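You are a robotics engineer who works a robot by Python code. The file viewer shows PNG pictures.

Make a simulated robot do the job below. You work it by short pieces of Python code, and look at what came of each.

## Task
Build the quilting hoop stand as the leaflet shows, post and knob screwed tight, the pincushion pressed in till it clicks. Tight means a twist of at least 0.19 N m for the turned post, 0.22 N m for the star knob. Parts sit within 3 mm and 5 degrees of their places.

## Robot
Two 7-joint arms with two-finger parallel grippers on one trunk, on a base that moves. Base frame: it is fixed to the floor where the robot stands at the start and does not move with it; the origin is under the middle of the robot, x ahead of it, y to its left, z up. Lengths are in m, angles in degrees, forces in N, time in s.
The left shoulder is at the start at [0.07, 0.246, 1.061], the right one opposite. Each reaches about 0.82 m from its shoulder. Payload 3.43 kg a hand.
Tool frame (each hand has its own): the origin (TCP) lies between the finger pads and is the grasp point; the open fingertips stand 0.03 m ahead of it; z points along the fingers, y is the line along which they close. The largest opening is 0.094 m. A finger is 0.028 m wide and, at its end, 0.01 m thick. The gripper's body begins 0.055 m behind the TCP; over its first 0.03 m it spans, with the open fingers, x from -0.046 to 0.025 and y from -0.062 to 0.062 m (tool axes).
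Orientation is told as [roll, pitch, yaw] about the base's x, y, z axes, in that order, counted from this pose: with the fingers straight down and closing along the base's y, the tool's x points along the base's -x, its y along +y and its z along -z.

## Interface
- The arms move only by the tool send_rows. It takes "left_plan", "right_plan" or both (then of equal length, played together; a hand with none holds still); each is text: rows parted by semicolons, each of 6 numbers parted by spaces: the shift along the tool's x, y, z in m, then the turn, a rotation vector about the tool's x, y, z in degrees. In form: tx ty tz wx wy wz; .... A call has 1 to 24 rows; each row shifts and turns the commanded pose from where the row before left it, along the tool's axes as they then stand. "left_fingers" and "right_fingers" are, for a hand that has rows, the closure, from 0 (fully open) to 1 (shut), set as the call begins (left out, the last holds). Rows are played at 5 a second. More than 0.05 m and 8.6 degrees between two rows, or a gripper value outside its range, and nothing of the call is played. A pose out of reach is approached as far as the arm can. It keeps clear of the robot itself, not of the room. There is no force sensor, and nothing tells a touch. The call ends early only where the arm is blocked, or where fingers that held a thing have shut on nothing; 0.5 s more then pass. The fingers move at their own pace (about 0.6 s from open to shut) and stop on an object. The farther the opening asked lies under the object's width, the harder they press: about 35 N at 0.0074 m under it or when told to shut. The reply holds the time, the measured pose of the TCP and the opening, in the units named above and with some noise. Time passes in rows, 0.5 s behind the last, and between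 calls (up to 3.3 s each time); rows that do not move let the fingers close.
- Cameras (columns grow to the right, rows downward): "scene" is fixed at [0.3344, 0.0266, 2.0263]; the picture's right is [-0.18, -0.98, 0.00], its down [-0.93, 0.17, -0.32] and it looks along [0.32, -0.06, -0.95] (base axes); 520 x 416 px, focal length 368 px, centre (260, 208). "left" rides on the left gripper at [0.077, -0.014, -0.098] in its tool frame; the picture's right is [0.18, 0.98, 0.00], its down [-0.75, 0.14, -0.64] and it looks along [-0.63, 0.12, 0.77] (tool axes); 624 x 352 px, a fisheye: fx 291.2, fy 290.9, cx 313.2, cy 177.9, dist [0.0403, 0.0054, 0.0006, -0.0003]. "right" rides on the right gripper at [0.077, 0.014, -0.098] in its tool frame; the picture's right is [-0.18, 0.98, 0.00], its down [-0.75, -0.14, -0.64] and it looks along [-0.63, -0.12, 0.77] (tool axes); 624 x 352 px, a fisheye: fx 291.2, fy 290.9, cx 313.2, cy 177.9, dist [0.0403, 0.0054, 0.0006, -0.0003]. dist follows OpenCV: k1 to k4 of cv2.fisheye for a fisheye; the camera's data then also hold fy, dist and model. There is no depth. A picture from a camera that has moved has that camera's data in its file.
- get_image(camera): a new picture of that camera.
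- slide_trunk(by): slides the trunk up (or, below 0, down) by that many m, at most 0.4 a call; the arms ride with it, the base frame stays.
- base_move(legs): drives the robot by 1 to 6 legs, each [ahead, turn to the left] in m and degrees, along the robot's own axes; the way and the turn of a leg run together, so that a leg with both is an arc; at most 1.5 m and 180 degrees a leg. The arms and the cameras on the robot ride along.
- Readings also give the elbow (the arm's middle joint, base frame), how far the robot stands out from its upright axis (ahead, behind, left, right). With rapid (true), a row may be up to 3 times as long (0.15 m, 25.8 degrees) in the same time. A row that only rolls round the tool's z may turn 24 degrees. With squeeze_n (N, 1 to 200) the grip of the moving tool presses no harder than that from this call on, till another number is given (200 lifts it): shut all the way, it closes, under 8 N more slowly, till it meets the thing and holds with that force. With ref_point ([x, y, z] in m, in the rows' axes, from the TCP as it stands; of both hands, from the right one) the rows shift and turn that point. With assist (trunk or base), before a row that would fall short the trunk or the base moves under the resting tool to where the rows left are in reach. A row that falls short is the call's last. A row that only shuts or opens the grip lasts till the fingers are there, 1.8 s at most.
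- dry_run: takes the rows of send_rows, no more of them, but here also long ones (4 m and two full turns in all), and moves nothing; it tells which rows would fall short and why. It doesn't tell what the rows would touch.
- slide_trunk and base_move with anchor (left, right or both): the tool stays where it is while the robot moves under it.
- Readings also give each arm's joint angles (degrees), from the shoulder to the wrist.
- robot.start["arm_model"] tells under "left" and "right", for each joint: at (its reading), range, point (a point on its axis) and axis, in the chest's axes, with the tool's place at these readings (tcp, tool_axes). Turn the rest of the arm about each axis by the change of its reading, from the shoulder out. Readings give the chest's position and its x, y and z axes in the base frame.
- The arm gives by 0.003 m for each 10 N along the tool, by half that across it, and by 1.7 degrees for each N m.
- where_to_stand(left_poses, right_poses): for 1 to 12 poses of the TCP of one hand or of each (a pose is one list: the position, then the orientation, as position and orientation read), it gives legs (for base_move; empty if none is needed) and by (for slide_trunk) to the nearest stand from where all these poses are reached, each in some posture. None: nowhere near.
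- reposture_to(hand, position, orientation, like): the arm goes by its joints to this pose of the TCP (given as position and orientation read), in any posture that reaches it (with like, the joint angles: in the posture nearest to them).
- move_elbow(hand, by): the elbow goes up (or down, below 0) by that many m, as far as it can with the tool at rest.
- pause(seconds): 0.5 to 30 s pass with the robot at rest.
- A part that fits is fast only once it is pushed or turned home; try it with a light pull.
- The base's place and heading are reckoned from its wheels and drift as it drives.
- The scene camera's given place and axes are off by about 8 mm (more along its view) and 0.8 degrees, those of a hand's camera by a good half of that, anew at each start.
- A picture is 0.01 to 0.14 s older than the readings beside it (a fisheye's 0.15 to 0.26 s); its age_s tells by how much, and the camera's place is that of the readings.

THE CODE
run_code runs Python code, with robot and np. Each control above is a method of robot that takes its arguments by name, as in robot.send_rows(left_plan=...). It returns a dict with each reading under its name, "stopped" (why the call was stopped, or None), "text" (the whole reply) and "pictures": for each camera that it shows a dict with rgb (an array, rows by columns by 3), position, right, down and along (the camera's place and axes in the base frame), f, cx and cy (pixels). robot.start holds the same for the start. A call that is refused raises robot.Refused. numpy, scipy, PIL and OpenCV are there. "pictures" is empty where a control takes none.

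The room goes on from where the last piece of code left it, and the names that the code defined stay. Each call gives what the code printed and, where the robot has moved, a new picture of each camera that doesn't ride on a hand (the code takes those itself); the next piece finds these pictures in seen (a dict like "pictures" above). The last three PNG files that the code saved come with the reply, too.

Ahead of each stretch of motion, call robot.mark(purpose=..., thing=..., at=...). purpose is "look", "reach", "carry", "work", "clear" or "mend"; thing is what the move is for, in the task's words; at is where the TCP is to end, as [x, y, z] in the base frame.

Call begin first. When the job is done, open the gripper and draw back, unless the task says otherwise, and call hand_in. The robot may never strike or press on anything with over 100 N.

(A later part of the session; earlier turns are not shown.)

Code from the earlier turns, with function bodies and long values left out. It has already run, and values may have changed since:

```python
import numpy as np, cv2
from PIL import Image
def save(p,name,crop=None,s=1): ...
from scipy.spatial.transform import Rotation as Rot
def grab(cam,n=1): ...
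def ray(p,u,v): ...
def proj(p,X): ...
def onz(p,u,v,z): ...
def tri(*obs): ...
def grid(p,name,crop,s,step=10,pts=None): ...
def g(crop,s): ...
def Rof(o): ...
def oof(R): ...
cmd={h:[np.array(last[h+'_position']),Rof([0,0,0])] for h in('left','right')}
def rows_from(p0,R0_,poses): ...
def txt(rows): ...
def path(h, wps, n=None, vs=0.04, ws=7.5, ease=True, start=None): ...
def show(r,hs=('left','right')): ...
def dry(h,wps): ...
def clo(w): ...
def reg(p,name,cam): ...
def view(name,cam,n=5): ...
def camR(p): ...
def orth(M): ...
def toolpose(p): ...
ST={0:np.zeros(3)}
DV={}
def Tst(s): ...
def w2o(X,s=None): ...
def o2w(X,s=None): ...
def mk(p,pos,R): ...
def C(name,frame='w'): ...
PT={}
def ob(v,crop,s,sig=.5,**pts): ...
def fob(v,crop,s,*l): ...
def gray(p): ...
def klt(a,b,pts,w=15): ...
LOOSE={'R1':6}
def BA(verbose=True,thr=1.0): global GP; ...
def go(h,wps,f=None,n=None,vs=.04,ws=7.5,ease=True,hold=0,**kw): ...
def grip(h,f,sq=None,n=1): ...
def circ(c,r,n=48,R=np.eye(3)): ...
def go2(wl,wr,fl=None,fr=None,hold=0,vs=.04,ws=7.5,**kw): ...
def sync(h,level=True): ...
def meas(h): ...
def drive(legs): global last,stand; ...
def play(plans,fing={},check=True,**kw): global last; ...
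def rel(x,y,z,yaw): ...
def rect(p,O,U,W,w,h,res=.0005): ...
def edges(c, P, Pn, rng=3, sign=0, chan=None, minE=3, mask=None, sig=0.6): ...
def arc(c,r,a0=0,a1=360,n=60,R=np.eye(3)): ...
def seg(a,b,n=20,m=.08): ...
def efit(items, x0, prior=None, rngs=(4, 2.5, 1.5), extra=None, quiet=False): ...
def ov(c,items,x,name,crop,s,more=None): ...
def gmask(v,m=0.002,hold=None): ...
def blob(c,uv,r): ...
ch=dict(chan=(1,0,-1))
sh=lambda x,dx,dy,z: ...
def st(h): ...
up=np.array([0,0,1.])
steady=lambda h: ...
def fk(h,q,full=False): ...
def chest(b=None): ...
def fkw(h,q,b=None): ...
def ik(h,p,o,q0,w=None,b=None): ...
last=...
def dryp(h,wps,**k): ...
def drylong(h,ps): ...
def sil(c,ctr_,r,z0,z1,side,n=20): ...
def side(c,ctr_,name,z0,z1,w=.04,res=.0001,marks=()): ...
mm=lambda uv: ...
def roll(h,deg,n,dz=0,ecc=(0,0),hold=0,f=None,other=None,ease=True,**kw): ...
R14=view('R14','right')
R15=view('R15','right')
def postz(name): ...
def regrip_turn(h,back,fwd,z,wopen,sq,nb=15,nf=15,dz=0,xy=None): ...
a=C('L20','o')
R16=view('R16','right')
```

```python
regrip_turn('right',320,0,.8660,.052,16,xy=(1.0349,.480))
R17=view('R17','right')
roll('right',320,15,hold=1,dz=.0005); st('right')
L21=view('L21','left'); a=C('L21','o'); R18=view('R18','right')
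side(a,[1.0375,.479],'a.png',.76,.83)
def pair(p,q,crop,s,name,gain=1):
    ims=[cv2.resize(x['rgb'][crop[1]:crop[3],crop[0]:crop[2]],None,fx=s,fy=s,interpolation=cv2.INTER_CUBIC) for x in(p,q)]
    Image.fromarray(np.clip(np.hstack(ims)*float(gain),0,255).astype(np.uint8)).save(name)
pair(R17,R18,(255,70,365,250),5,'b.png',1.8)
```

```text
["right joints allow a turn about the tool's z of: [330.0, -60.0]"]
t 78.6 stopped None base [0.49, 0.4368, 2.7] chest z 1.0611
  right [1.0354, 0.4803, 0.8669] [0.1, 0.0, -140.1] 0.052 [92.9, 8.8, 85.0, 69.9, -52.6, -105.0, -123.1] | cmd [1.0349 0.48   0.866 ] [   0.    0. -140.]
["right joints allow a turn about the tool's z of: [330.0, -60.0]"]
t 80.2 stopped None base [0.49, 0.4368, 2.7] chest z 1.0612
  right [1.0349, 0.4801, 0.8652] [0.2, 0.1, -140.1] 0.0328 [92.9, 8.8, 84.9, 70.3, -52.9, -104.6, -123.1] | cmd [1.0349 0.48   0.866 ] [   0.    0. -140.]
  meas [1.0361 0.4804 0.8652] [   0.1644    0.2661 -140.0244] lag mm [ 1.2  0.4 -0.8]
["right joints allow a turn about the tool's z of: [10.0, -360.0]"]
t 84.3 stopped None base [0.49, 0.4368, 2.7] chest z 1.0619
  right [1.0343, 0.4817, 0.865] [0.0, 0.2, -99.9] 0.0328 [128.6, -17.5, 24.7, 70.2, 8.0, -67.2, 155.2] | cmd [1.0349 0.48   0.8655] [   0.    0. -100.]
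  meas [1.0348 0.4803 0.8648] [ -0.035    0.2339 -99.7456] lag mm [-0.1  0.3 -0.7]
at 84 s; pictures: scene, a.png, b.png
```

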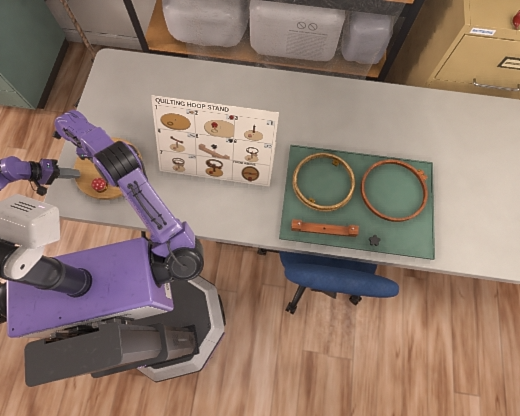

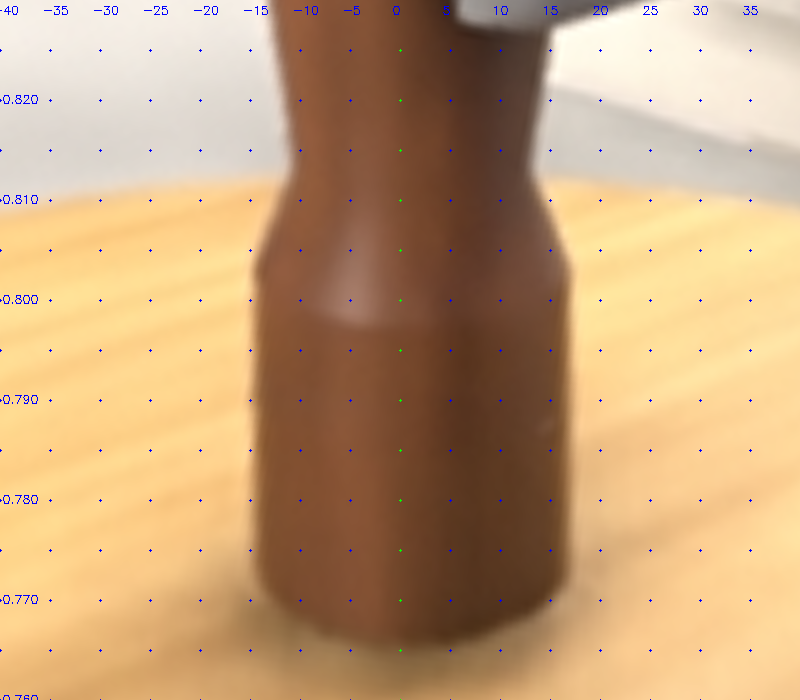

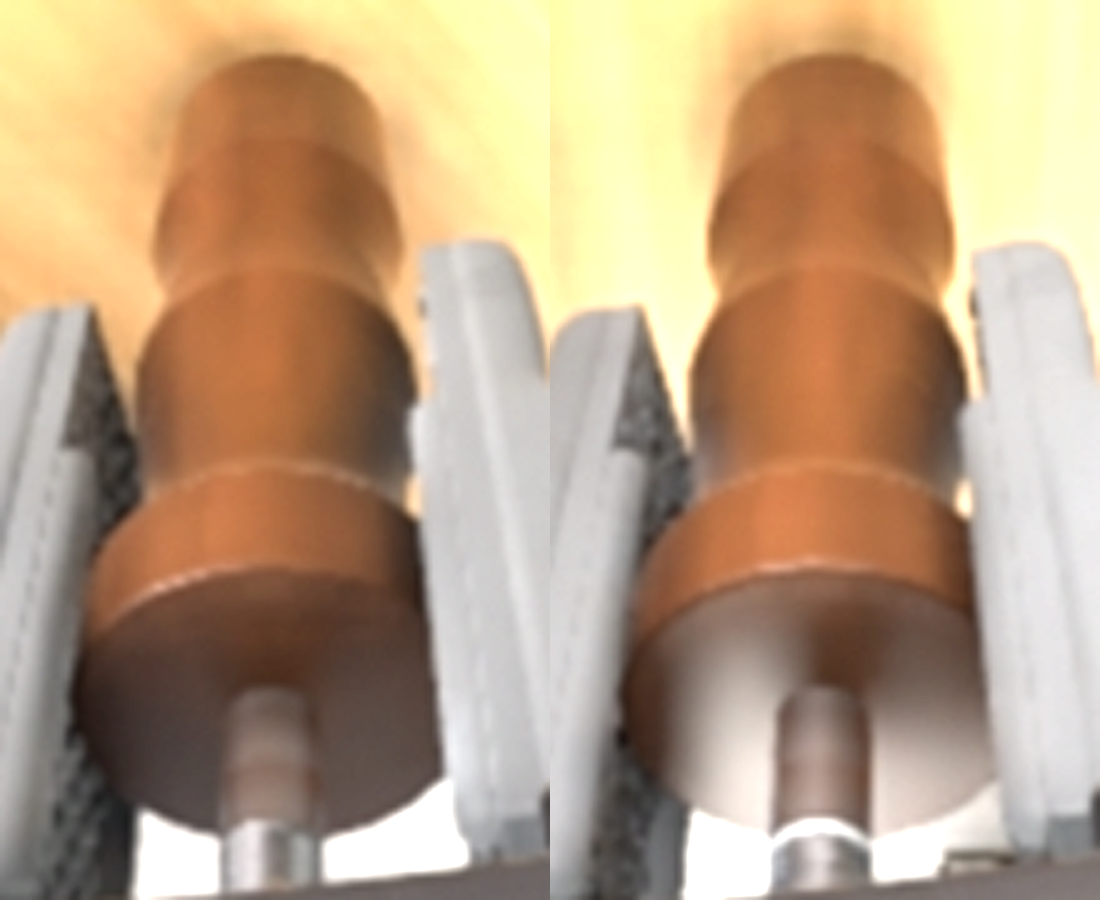

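```python
regrip_turn('right',320,0,.8650,.052,16,xy=(1.0349,.480))
R17=view('R17','right')
roll('right',170,8,hold=1,dz=.0003); st('right')
L22=view('L22','left'); a=C('L22','o'); R18=view('R18','right')
side(a,[1.0375,.479],'a.png',.76,.83)
pair(R17,R18,(255,70,365,250),5,'b.png',1.8)
```

```text
["right joints allow a turn about the tool's z of: [330.0, -60.0]"]
t 88.6 stopped None base [0.49, 0.4368, 2.7] chest z 1.0599
  right [1.0344, 0.4802, 0.867] [0.1, 0.2, -139.9] 0.0519 [93.1, 9.0, 85.0, 70.5, -52.6, -104.8, -123.0] | cmd [1.0349 0.48   0.865 ] [   0.    0. -140.]
["right joints allow a turn about the tool's z of: [330.0, -60.0]"]
t 91.0 stopped None base [0.49, 0.4368, 2.7] chest z 1.06
  right [1.0346, 0.4815, 0.8679] [0.1, 0.2, -139.9] 0.0327 [93.2, 8.9, 84.8, 70.4, -52.6, -104.7, -123.1] | cmd [1.0349 0.48   0.865 ] [   0.    0. -140.]
  meas [1.0343 0.4792 0.8682] [   0.1269    0.1369 -139.8707] lag mm [-0.6 -0.8  3.2]
["right joints allow a turn about the tool's z of: [160.0, -230.0]"]
t 93.2 stopped None base [0.49, 0.4368, 2.7] chest z 1.0603
  right [1.0346, 0.482, 0.8681] [0.0, -0.3, 49.7] 0.0327 [113.3, 1.3, 54.7, 70.1, -30.6, -81.5, 30.7] | cmd [1.0349 0.48   0.8647] [ 0.  0. 50.]
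  meas [1.0345 0.4823 0.8672] [ 0.1035 -0.2648 49.7507] lag mm [-0.4  2.3  2.5]
at 93 s; pictures: scene, a.png, b.png
```

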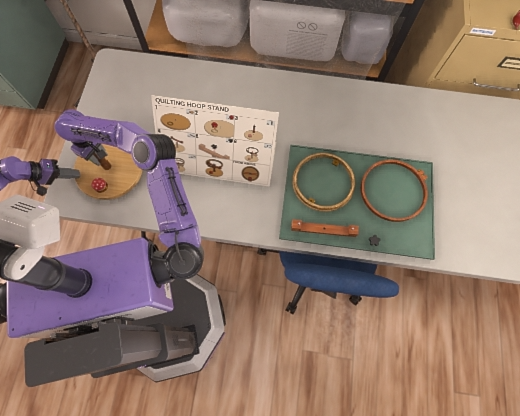

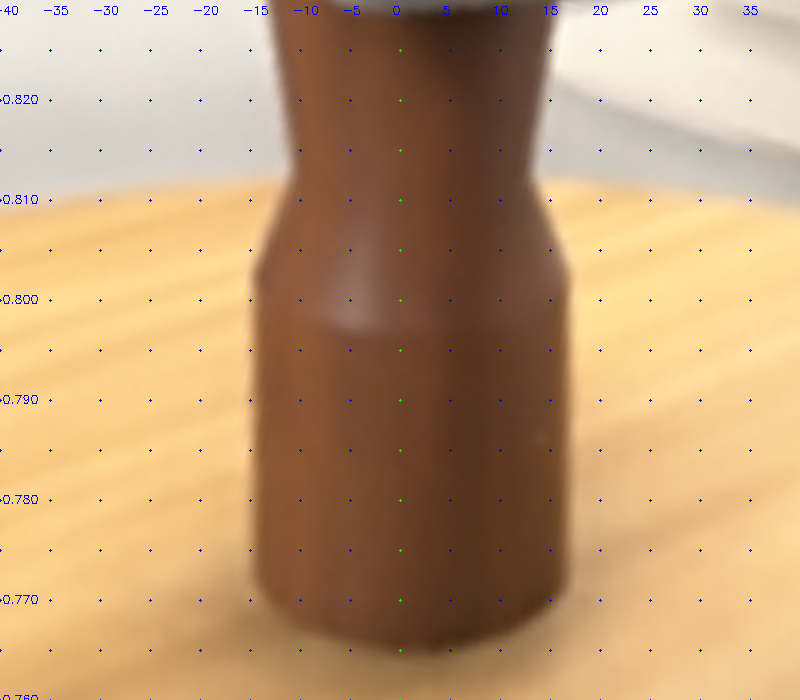

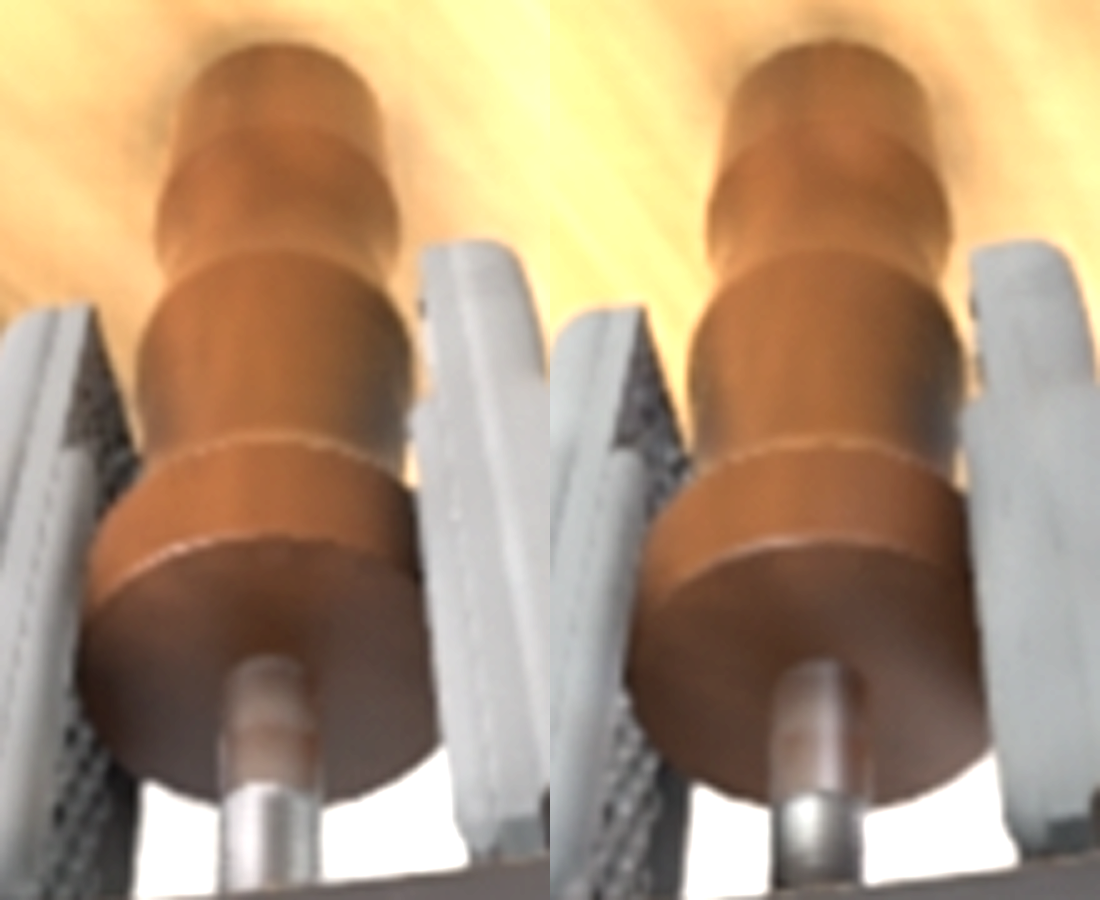

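```python
R17=R18
roll('right',150,8,hold=1,dz=0); st('right')
L23=view('L23','left'); a=C('L23','o'); R18=view('R18','right')
side(a,[1.0375,.479],'a.png',.76,.83)
pair(R17,R18,(255,70,365,250),5,'b.png',1.8)
def unwrap(c,ctr_,r,z0,z1,span=70,res=.25):
    d=c['position'][:2]-np.array(ctr_[:2]); a0=np.arctan2(d[1],d[0]); A,Z=np.meshgrid(a0+np.radians(np.arange(-span,span,res)),np.linspace(z1,z0,60))
    uv=proj(c,np.c_[ctr_[0]+r*np.cos(A).ravel(),ctr_[1]+r*np.sin(A).ravel(),Z.ravel()]).reshape(*A.shape,2).astype(np.float32)
    return cv2.remap(c['rgb'],uv[...,0],uv[...,1],cv2.INTER_CUBIC)
def neck(name):
    a=C(name,'o'); d=np.array([.5177,-.8556,0]); u=np.array([d[1],-d[0],0]); o=np.array([1.0375,.479,0])
    it=[(a,(lambda s:lambda x:seg(o+u*(x[0]+s*.016)+up*x[1],o+u*(x[0]+s*.0119)+up*(x[1]+.0095),20,.2))(s),dict(chan=(1,0,0))) for s in(1,-1)]
    return efit(it,[.0012,.804],rngs=(4,3,2),quiet=True)
for n_ in('L18','L19','L20','L21','L22','L23'): print(n_,neck(n_)*1e3)
```

```text
["right joints allow a turn about the tool's z of: [10.0, -360.0]"]
t 95.4 stopped None base [0.49, 0.4368, 2.7] chest z 1.0599
  right [1.0351, 0.4799, 0.8655] [0.1, 0.1, -100.3] 0.0327 [128.4, -16.5, 25.9, 70.3, 6.0, -67.7, 157.1] | cmd [1.0349 0.48   0.8647] [   0.    0. -100.]
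  meas [1.0355 0.4798 0.8675] [   0.1138    0.0752 -100.2435] lag mm [ 0.6 -0.2  2.8]
L18 [  1.0702 806.2113]
L19 [  1.105  805.5083]
L20 [  1.115  804.5342]
L21 [  1.0909 803.4677]
L22 [  1.0763 802.8693]
L23 [  1.086  802.2263]
at 95 s; pictures: scene, a.png, b.png
```

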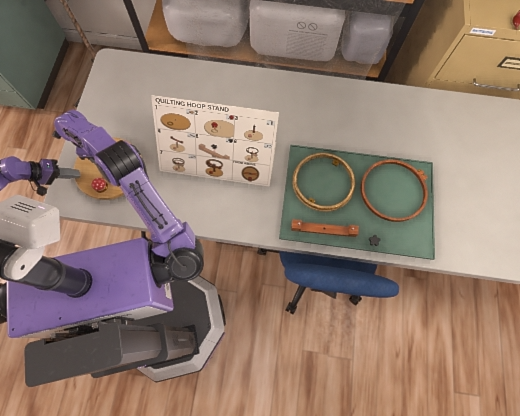

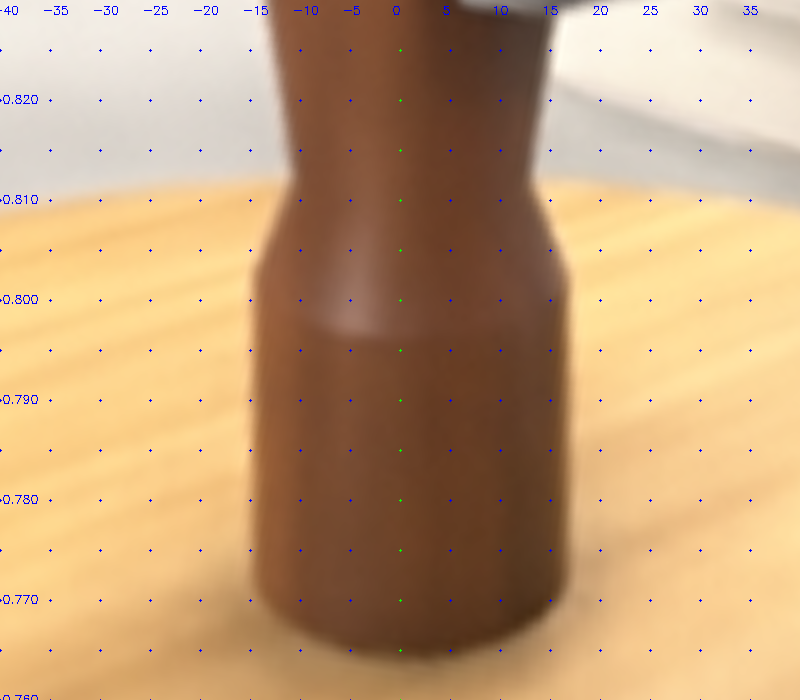

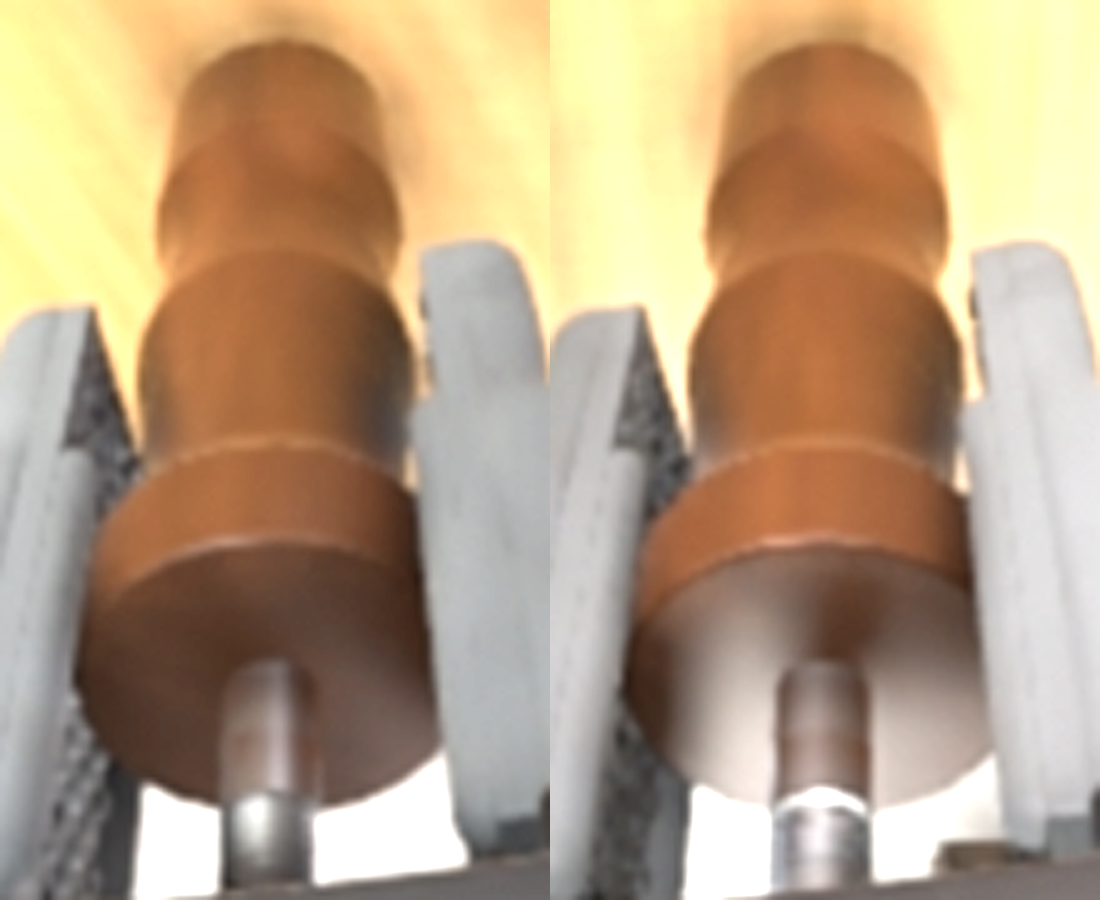

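```python
regrip_turn('right',320,0,.8640,.052,16,xy=(1.0349,.480))
R17=view('R17','right')
roll('right',170,9,hold=1,dz=.0003); st('right')
L24=view('L24','left'); a=C('L24','o'); R18=view('R18','right')
side(a,[1.0375,.479],'a.png',.76,.83)
pair(R17,R18,(255,70,365,250),5,'b.png',1.8); print(neck('L24')*1e3)
```

```text
["right joints allow a turn about the tool's z of: [330.0, -60.0]"]
t 99.7 stopped None base [0.49, 0.4368, 2.7] chest z 1.0608
  right [1.0349, 0.4806, 0.8659] [-0.2, 0.1, -139.8] 0.0518 [92.2, 8.9, 85.8, 70.2, -53.4, -105.3, -123.1] | cmd [1.0349 0.48   0.864 ] [   0.    0. -140.]
["right joints allow a turn about the tool's z of: [330.0, -60.0]"]
t 101.1 stopped None base [0.49, 0.4368, 2.7] chest z 1.0608
  right [1.0344, 0.4808, 0.8652] [0.2, 0.3, -139.8] 0.0332 [92.3, 9.2, 85.7, 70.8, -53.6, -105.0, -123.0] | cmd [1.0349 0.48   0.864 ] [   0.    0. -140.]
  meas [1.0356 0.4794 0.8648] [   0.1444    0.2739 -139.7067] lag mm [ 0.7 -0.6  0.8]
["right joints allow a turn about the tool's z of: [160.0, -230.0]"]
t 103.5 stopped None base [0.49, 0.4368, 2.7] chest z 1.0613
  right [1.0358, 0.4819, 0.8659] [0.1, 0.0, 50.3] 0.0332 [112.3, 1.6, 55.7, 69.9, -31.6, -82.2, 30.7] | cmd [1.0349 0.48   0.8637] [ 0.  0. 50.]
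  meas [1.0351 0.4803 0.8647] [ 0.0769 -0.0101 50.4277] lag mm [0.2 0.3 1. ]
[  1.1053 801.763 ]
at 104 s; pictures: scene, a.png, b.png
```

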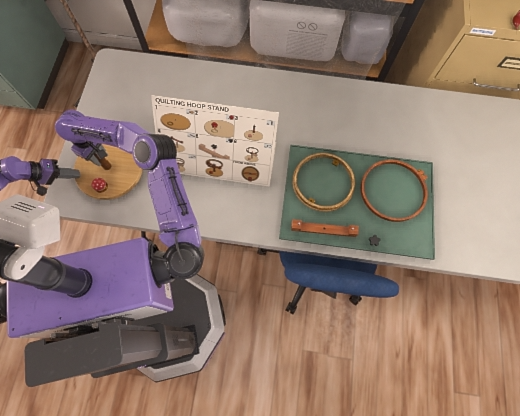

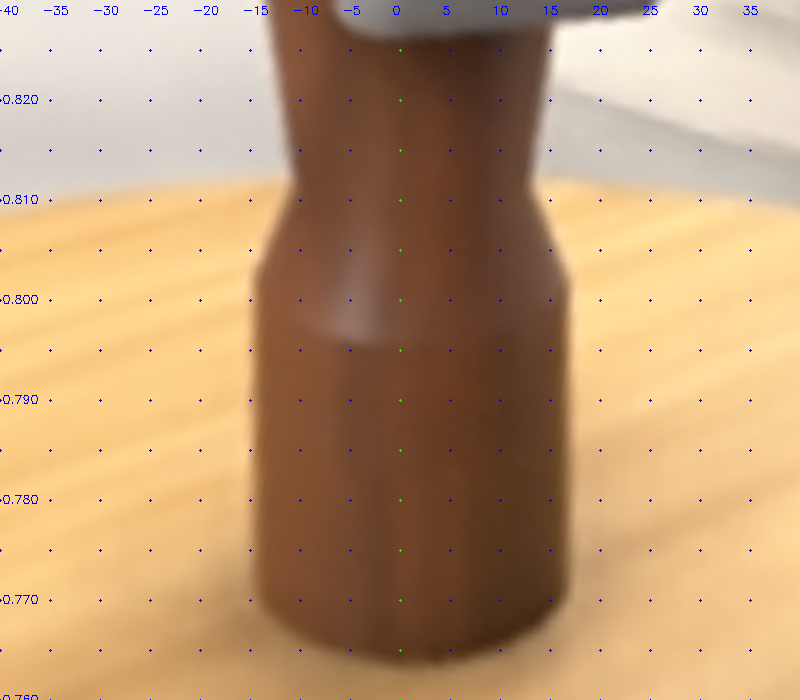

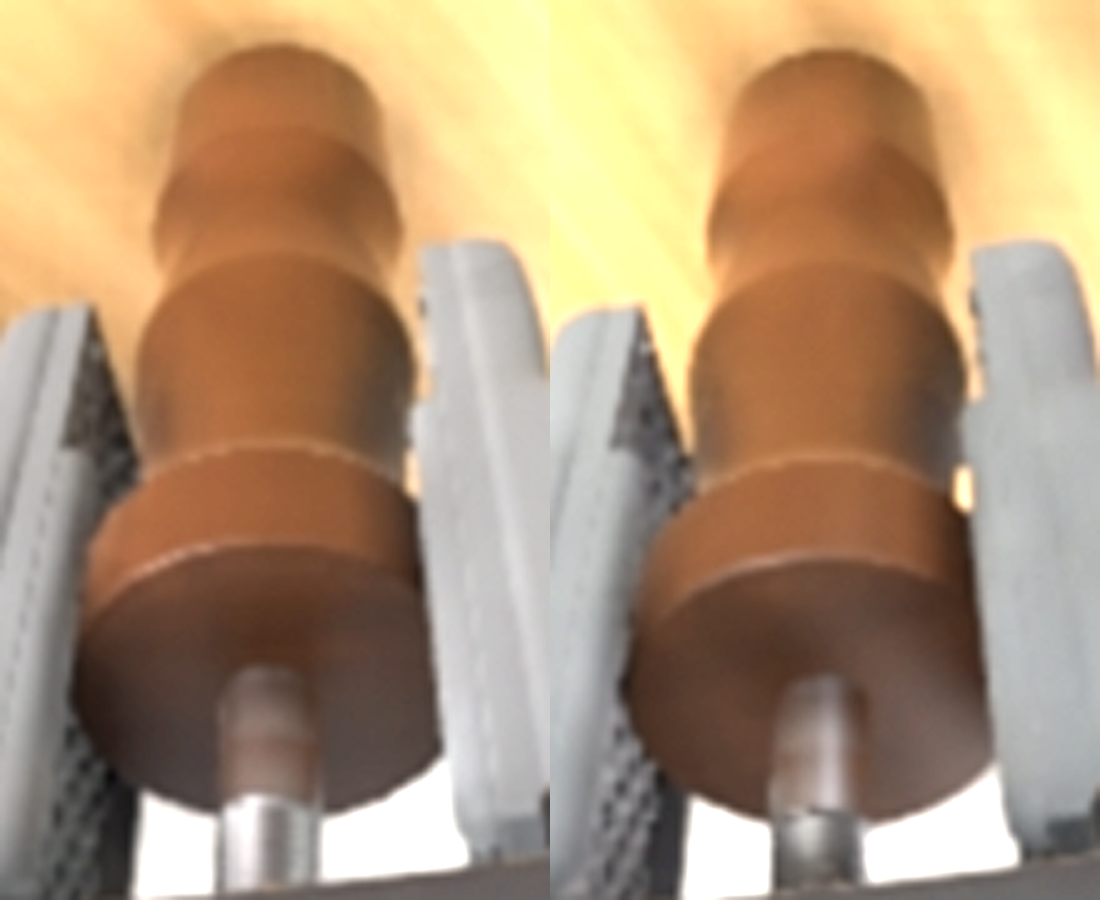

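```python
L24=view('L24','left',12); R17=R18
roll('right',24,4,hold=2,f=1,squeeze_n=24); st('right')
L25=view('L25','left',12); R18=view('R18','right'); print(neck('L25')*1e3)
pc=np.array([1.0375,.479])+.0011*np.array([-.8556,-.5177])
U_=[unwrap(C(n_,'o'),pc,.016,.775,.798) for n_ in('L17','L23','L24','L25')]
Image.fromarray(cv2.resize(np.clip((np.vstack(U_).astype(float)-20)*2,0,255).astype(np.uint8),None,fx=2,fy=2)).save('a.png')
pair(L24,L25,(140,0,400,200),2.5,'b.png')
pair(R17,R18,(255,70,365,250),5,'c.png',1.8)
```

```text
["right joints allow a turn about the tool's z of: [140.0, -250.0]"]
t 104.8 stopped None base [0.49, 0.4368, 2.7] chest z 1.0613
  right [1.0349, 0.4808, 0.8651] [-0.1, -0.3, 26.5] 0.033 [116.1, -0.9, 49.9, 70.5, -26.3, -77.9, 50.8] | cmd [1.0349 0.48   0.8637] [ 0.  0. 26.]
  meas [1.0333 0.4812 0.8648] [-0.0414 -0.3678 26.6554] lag mm [-1.6  1.2  1.1]
[  1.0793 801.7285]
at 105 s; pictures: scene, a.png, b.png, c.png
```

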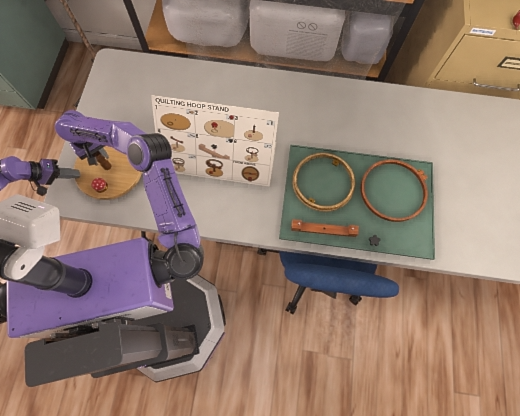

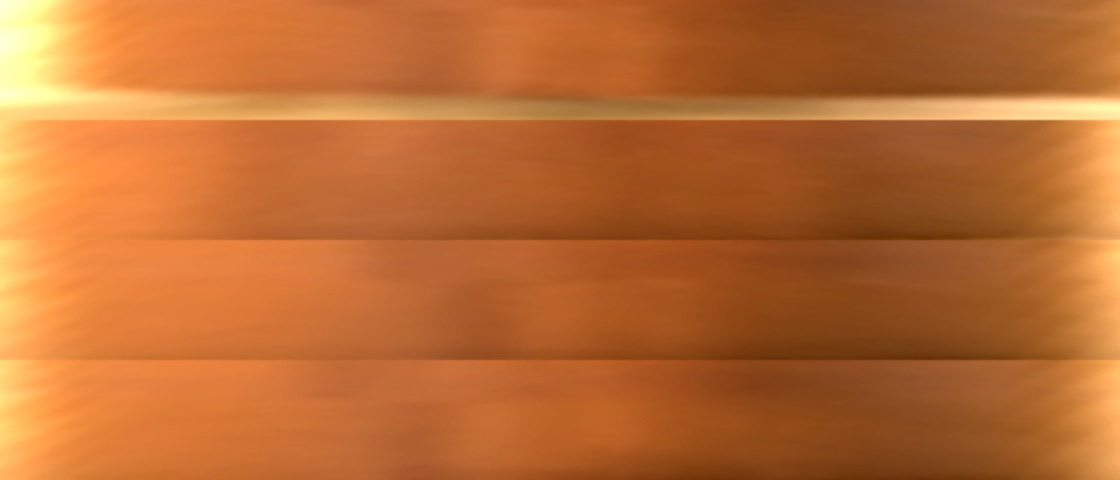

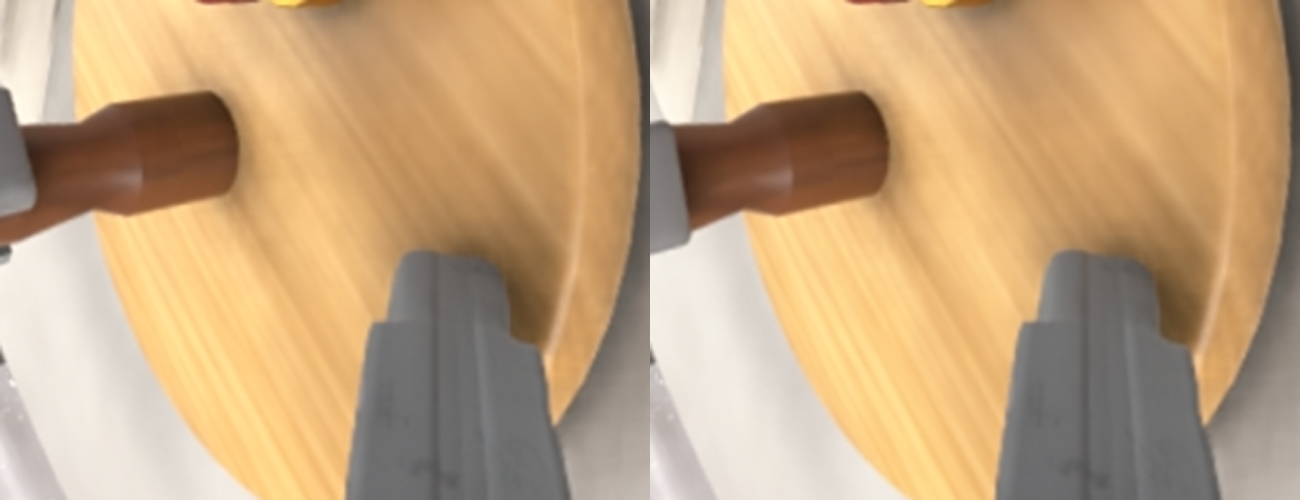

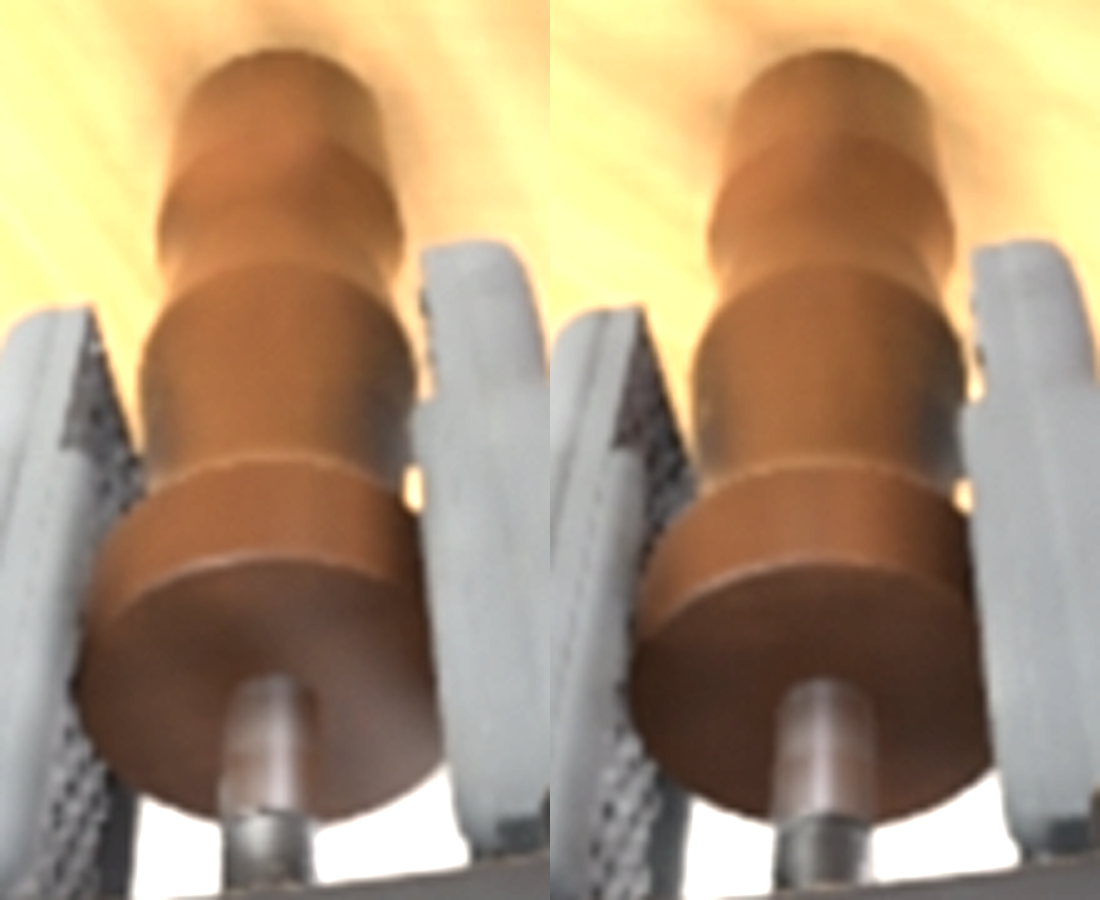

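```python
ob('R6',(0,0),2,.7,lugN=(150,67),lugF=(152,253),leafBL=(908,91),leafBR=(334,80),leafTL=(1003,521),leafTR=(221,508))
ob('R6',(484,0),8,stud=(650,497)); ob('L7',(240,0),8,stud=(218,725)); ob('L8',(120,0),4,stud=(309,557)); ob('S0',(35,120),8,stud=(573,366))
ob('S0',(145,88),8,leafTL=(47,55),leafTR=(1073,191),leafBL=(119,667),leafBR=(998,789))
ST[3]=np.array([-.02,-.01,-.02]); BA()
print(w2o(PT['knob']),w2o(PT['hole']),w2o(PT['stud']),PT['leafTL'],PT['leafTR'],PT['leafBL'])
def top(c,ctr_,z,w,res,name=None,ang=0,step=.01,h=None):
    h=h or w; a_=np.radians(ang); ex=np.array([np.cos(a_),np.sin(a_),0]); ey=np.array([-np.sin(a_),np.cos(a_),0])
    im=np.ascontiguousarray(rect(c,np.array([ctr_[0],ctr_[1],z])-w*ex+h*ey,ex,-ey,2*w-1e-9,2*h-1e-9,res))
    if step:
        for i in range(-int(w/step),int(w/step)+1):
            for j in range(-int(h/step),int(h/step)+1): cv2.circle(im,(int(round((w+i*step)/res)),int(round((h+j*step)/res))),1,(0,0,255) if i and j else (0,255,0),-1)
    if name: Image.fromarray(im).save(name)
    return im
Image.fromarray(np.hstack([top(C(v),PT['knob'],PT['knob'][2],.03,.00015) for v in('L2','L4','R1')])).save('a.png')
d=PT['pinL']-PT['pinR']; yang=np.degrees(np.arctan2(d[1],d[0])); print(yang,np.linalg.norm(d),PT['hole'],PT['pinL'],PT['yA'],PT['yB'])
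Image.fromarray(np.vstack([top(C(v),PT['hole'],z,.135,.0002,ang=yang,h=.025) for v in('L2','R1') for z in(PT['hole'][2],.7905)])).save('b.png')
```

```text
L0 rms 0.30 [-0.1 -0.1  0. ] []
L2 rms 0.26 [-0.8  1.9  0.6] []
L3 rms 0.40 [-0.9  0.  -0.2] [('rchair', [1.4, -0.4])]
L4 rms 0.40 [ 0.1 -0.  -0.2] [('knob', [-1.2, -0.0])]
L7 rms 0.41 [-0.1 -0.1 -0.1] []
L8 rms 0.30 [0.1 0.2 0.1] []
R0 rms 0.39 [-0.   0.1  0.1] [('rchair', [0.7, -1.4])]
R1 rms 0.32 [-1.2  0.9 -1.5] []
R2b rms 0.52 [ 0.1 -0.1  0.1] [('knob', [-1.1, -0.3]), ('rchair', [-1.2, 1.6])]
R6 rms 0.31 [-0. -0. -0.] []
S0 rms 0.24  []
finger R4 1 1 [-1.0491 -0.3251]
left mm [-0.5608  2.4713  6.8202] deg [-0.3151 -0.4416  0.2641] sd [0.2 0.6 0.6] [0.13 0.1  0.08]
right mm [ 1.6004 -4.6767 -5.9701] deg [ 0.1943  0.2616 -0.1872] sd [0.3 0.5 0.7] [0.11 0.1  0.08]
scene mm [6.5705 0.5197 7.607 ] deg [0.5502 0.7794 0.449 ] sd [5.3 6.  3.5] [0.26 0.22 0.16]
GP [ 0.0132  0.0299  0.0241  0.0381 -0.0623  0.0241  0.0209 -0.0623] ST {0: array([0., 0., 0.]), 1: array([-0.0023,  0.0053,  0.0237]), 2: array([ 0.  ,  0.  , -0.02]), 3: array([-0.0042, -0.025 , -0.0027])}
[ 0.5781 -0.4187  0.7797] [ 0.6533 -0.2578  0.7697] [1.0367 0.4818 0.7809] [1.1353 0.2183 1.0078] [ 0.9916 -0.1789  1.0116] [0.9882 0.2671 0.7484]
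73.4144411524413 0.1876745090800536 [ 0.6484 -0.2846  0.7697] [ 0.6756 -0.1943  0.8026] [ 0.6301 -0.3995  0.7926] [ 0.6008 -0.3908  0.791 ]
at 105 s; pictures: a.png, b.png
```

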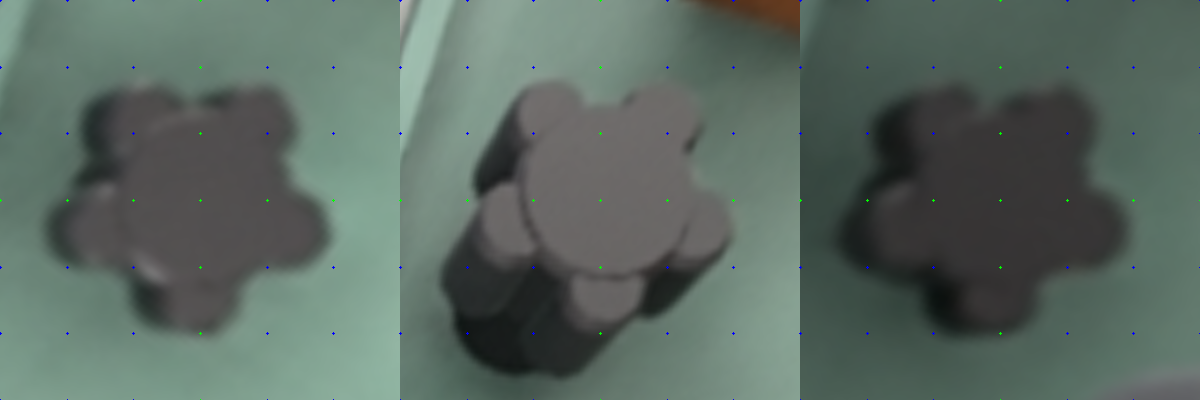

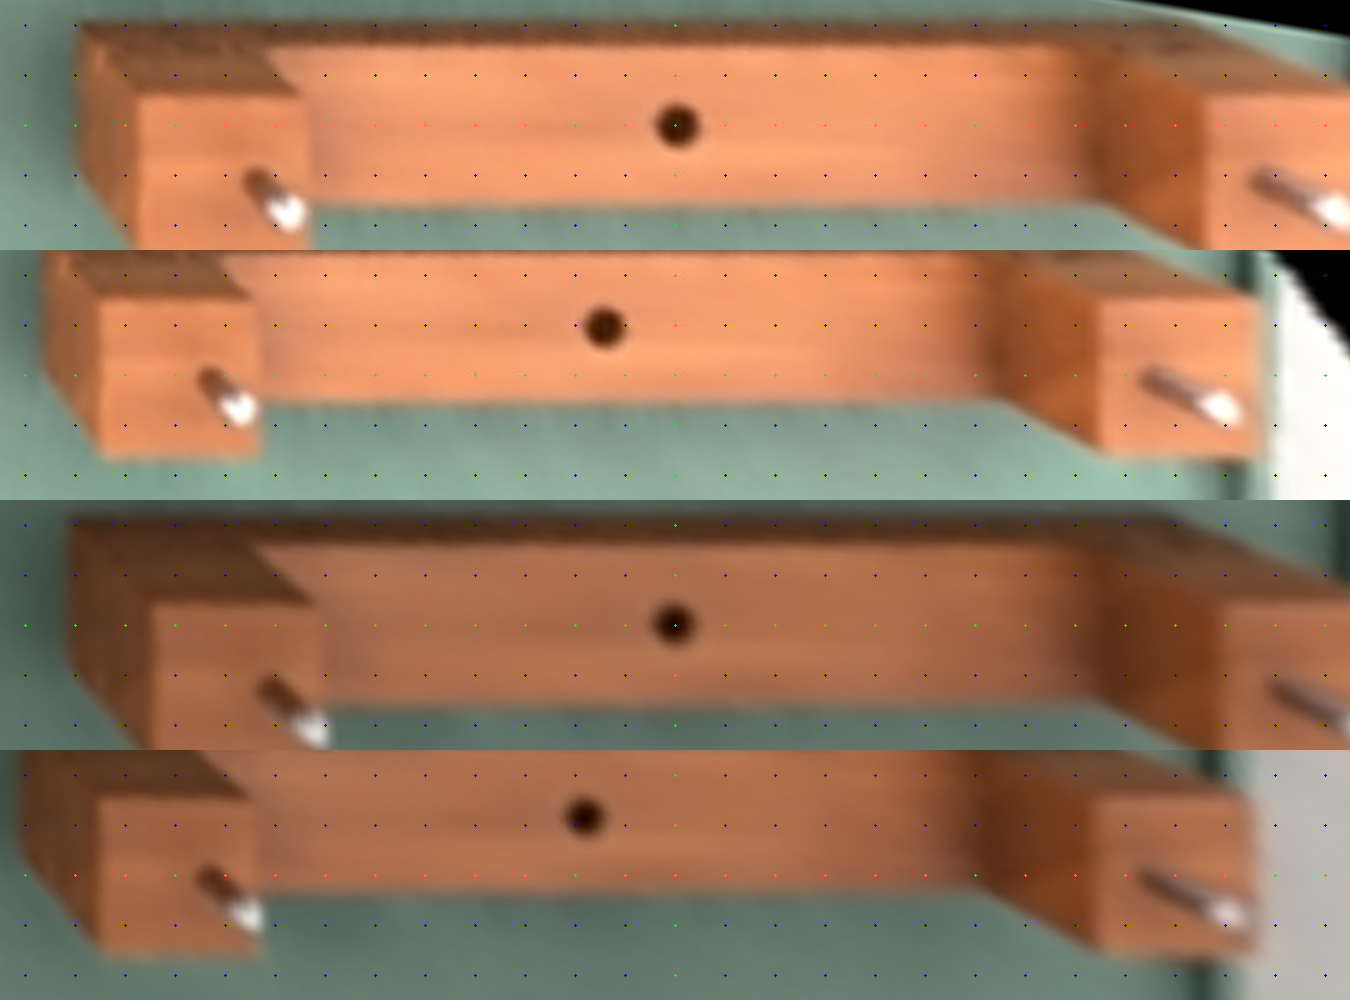

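```python
K=w2o(PT['knob'])
for yw in(-36,-72):
    print(ik('right',[K[0],K[1],.789],(0,0,yw),np.array([100,70,30,40,20,-80,20.])))
dryp('right',[((1.035,.48,.97),None),((.88,.2,1.0),(0,0,-10)),((.62,-.33,.92),(0,0,-60)),((K[0],K[1],.85),(0,0,-72)),((K[0],K[1],.789),None)])
H=w2o(PT['hole']); ya=73.5; yd=np.array([np.cos(np.radians(ya)),np.sin(np.radians(ya)),0])
oY=(0,57,ya); print(Rof(oY))
ql=np.array(last['left_joint angles'])
for hd in(-35,-45,-55,-65):
    q,e=ik('left',H+.108*yd+[0,0,.016],oY,np.array([90,20,70,60,100,60,-100.]),b=[.49,.437,hd]); print(hd,q,e)
for hd in(3,-5,-10):
    q,e=ik('left',np.array([1.035,.48,.91])+.108*yd,oY,np.array([90,20,70,60,100,60,-100.]),b=[.49,.437,hd]); print(hd,q,e,ik('right',[1.035,.48,.93],(0,0,50),np.array([116,0,50,70,-26,-78,50.]),b=[.49,.437,hd]))
dryp('left',[(steady(.07),None),(np.array([1.035,.48,.95])+.108*yd,oY),(np.array([1.035,.48,.91])+.108*yd,oY)])
```

```text
(array([ 71.9, 101.7,  57.2,  27.2, -16.5, -86.5, -19.5]), 0.02)
(array([ 68.7, 101.3,  57.3,  27.2, -13.5, -86. ,  15.7]), 0.02)
24 every row is in reach
[[-0.1547 -0.9588 -0.2382]
 [-0.5222  0.284  -0.8041]
 [ 0.8387  0.     -0.5446]]
-35 [ 64.2 -23.   90.   45.8  59.4  24.2  -6.3] 27.12
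-45 [ 61.5 -14.2  99.4  50.9  45.2  32.4  -2.4] 0.02
-55 [ 52.2   0.3 112.4  68.3  25.4  42.5   1.7] 0.01
-65 [ 44.6  13.2 121.1  82.4  15.9  49.    4.9] 0.01
3 [  88.9   34.7   83.2   61.   121.1   96.6 -121.5] 0.0 (array([119.1,   2.6,  57.2,  69.8, -24.3, -89.3,  32.4]), 0.0)
-5 [  90.3   50.9   81.5   73.8  123.3   91.1 -117.6] 0.0 (array([114.7, -10.3,  60.3,  55.4, -21.6, -94.6,  28.5]), 0.0)
-10 [  91.7   60.7   79.9   80.3  124.1   88.9 -116.2] 0.0 (array([111.6, -19.5,  61.5,  44. , -19.6, -99. ,  25.7]), 0.01)
15 every row is in reach
at 105 s; pictures: scene
```

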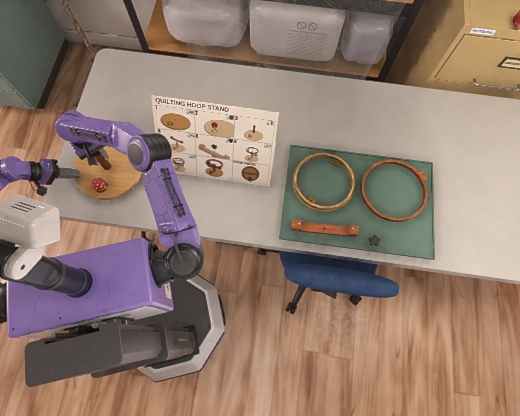

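```python
robot.mark(purpose='clear',thing='turned post',at=[1.035,.48,.965])
pr=[tuple(cmd['right'])]*2+path('right',[((1.035,.48,.965),(0,0,20))],n=5)
pl=path('left',[(steady(.03),None),((1.0,.63,.88),(-25,5,28))],n=7)
play({'left':pl,'right':pr},{'right':clo(.06)})
robot.mark(purpose='reach',thing='star knob',at=[K[0],K[1],.789])
go2([(rel(.44,.10,1.02,0)[0],(0,25,83))],[((.90,.25,1.0),(0,0,-8)),((.64,-.26,.96),(0,0,-50)),((K[0]+.005,K[1]+.02,.88),(0,0,-70))],fl=clo(.06),hold=2,vs=.045)
R20=view('R20','right'); L26=view('L26','left'); st('right')
grid(R20,'a.png',(0,0,624,352),2,40,proj(C('R20'),np.array(list(PT.values()))))
grid(L26,'b.png',(0,0,624,352),2,40)
```

```text
["left joints allow a turn about the tool's z of: [40.0, -300.0]", "right joints allow a turn about the tool's z of: [130.0, -280.0]"]
t 107.6 stopped None base [0.49, 0.4368, 2.7] chest z 1.0604
  left [0.9985, 0.63, 0.8795] [-24.9, 5.1, 28.2] 0.0002 [108.1, 55.1, 66.8, 105.2, 93.0, 67.5, -129.7] | cmd [1.   0.63 0.88] [-25.   5.  28.]
  right [1.0351, 0.4805, 0.9674] [0.2, 0.1, 20.0] 0.0598 [124.7, 0.0, 53.6, 67.1, -15.3, -91.7, 59.5] | cmd [1.035 0.48  0.965] [ 0.  0. 20.]
["left joints allow a turn about the tool's z of: [100.0, -270.0]", "right joints allow a turn about the tool's z of: [130.0, -220.0]"]
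["left joints allow a turn about the tool's z of: [100.0, -270.0]", "right joints allow a turn about the tool's z of: [130.0, -220.0]"]
t 114.1 stopped None base [0.49, 0.4368, 2.7] chest z 1.0604
  left [0.9258, 0.5564, 1.0192] [-0.1, 24.6, 82.7] 0.0598 [123.0, 48.5, 73.8, 109.1, 104.5, 87.6, -70.0] | cmd [0.9248 0.5574 1.02  ] [ 0. 25. 83.]
  right [0.5828, -0.3974, 0.8807] [0.1, 0.0, -69.7] 0.0598 [114.8, 117.1, 93.4, 48.6, -70.9, -126.3, 45.6] | cmd [ 0.5831 -0.3987  0.88  ] [  0.   0. -70.]
  meas [ 0.5837 -0.397   0.8805] [  0.1356  -0.0484 -69.6705] lag mm [0.5 1.7 0.5]
at 114 s; pictures: scene, a.png, b.png
```

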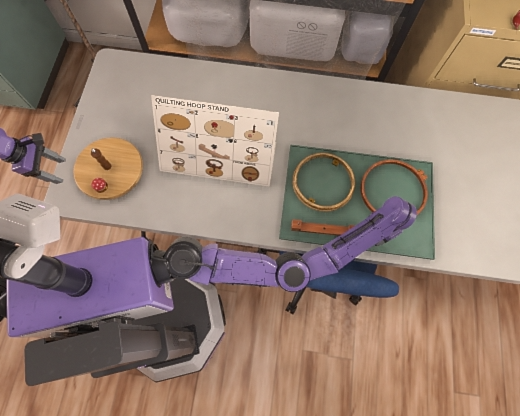

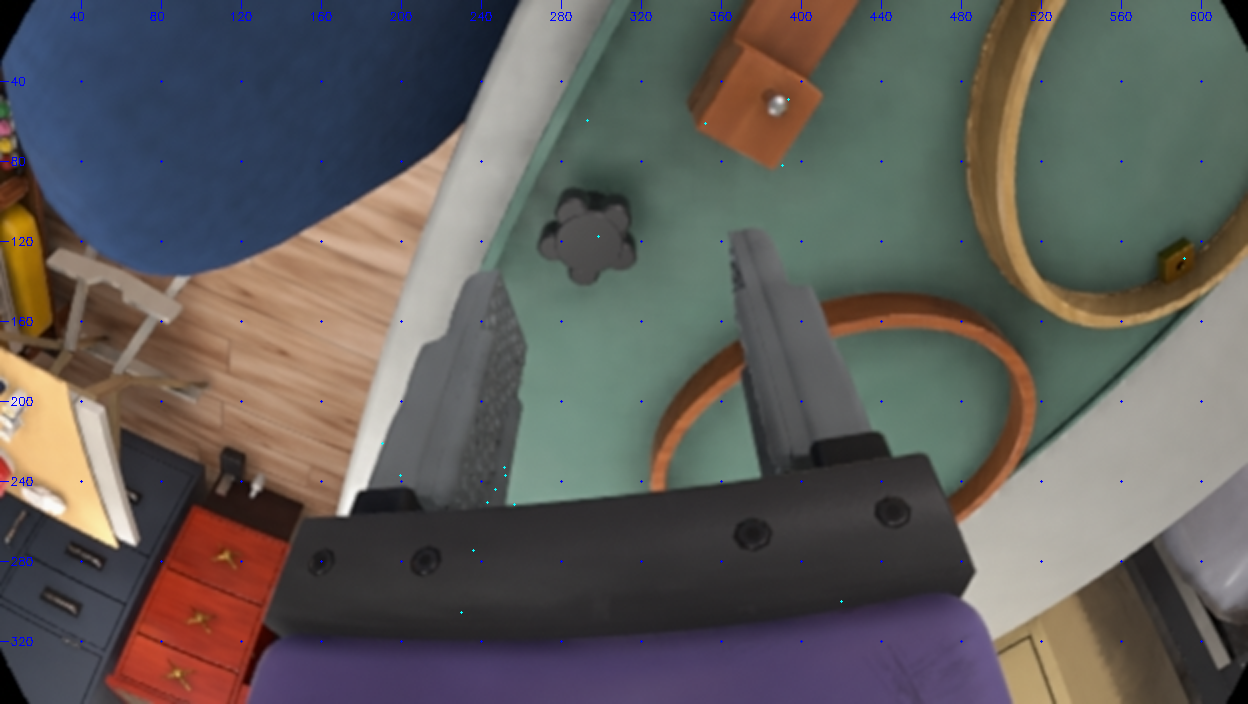

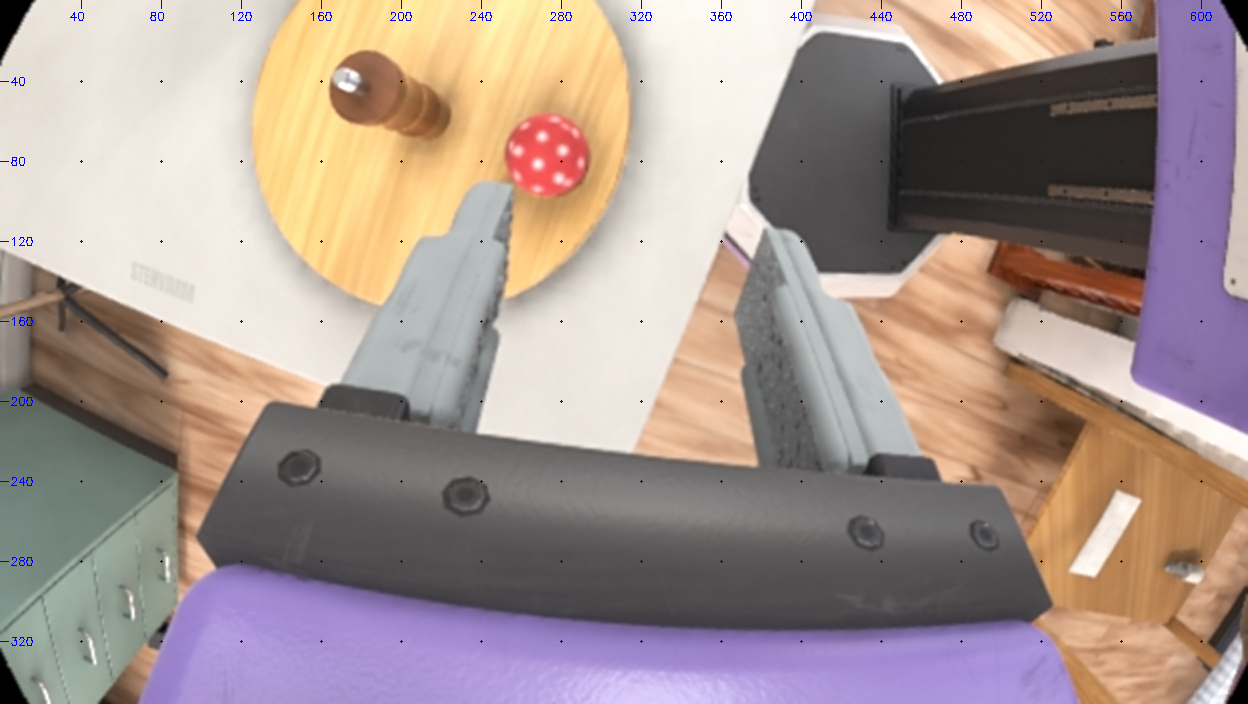

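```python
ob('R20',(0,0),2,.7,knob=(587,238),yA=(772,169),yB=(696,126),pinR=(777,105),lugF=(1182,264))
LOOSE['R20']=3; LOOSE['R6']=3
BA(False); K=w2o(PT['knob']); print(K,DV['R20'])
def knob_items(c,fr=lambda x:(x[:3],x[3]),sgn=1):
    it=[]
    for k in range(5):
        def fn(x,k=k):
            a_=x[3]*1000+72*k; ar=np.radians(a_); return arc([x[0]+x[4]*np.cos(ar),x[1]+x[4]*np.sin(ar),x[2]],x[5],a_-70,a_+70,16)
        it.append((c,fn,dict(minE=2)))
    return it
c=C('R20','o'); it=knob_items(c)
xk=efit(it,[K[0],K[1],.7785,-.090,.0135,.0058],[1,1,1e-4,1,.001,.001],rngs=(3,2,1.2))
ov(c,it,xk,'a.png',(255,85,335,155),10)
top(c,xk,xk[2],.03,.0001,'b.png')
```

```text
left mm [-0.5472  2.255   6.7537] deg [-0.4082 -0.4453  0.2699] sd [0.2 0.6 0.6] [0.13 0.1  0.08]
right mm [ 1.6147 -4.8259 -5.9986] deg [ 0.1427  0.2541 -0.1335] sd [0.3 0.5 0.7] [0.11 0.09 0.09]
scene mm [6.2153 3.1406 4.7346] deg [0.6866 0.7553 0.4324] sd [5.2 6.  2.5] [0.26 0.21 0.14]
GP [ 0.0133  0.0299  0.0242  0.0381 -0.0623  0.0242  0.0209 -0.0623] ST {0: array([0., 0., 0.]), 1: array([-0.0018,  0.0057,  0.0228]), 2: array([ 0.  ,  0.  , -0.02]), 3: array([-0.0019, -0.0254,  0.0007])}
[ 0.5746 -0.4202  0.7797] [ 0.0002  0.0001 -0.0007  0.0001  0.0022  0.0013]
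fit [ 0.5748 -0.4227  0.7785 -0.0903  0.0142  0.0064] rms [(16, 0.1), (15, 0.31), (7, 0.26), (12, 0.17), (15, 0.27)]
at 114 s; pictures: a.png, b.png
```

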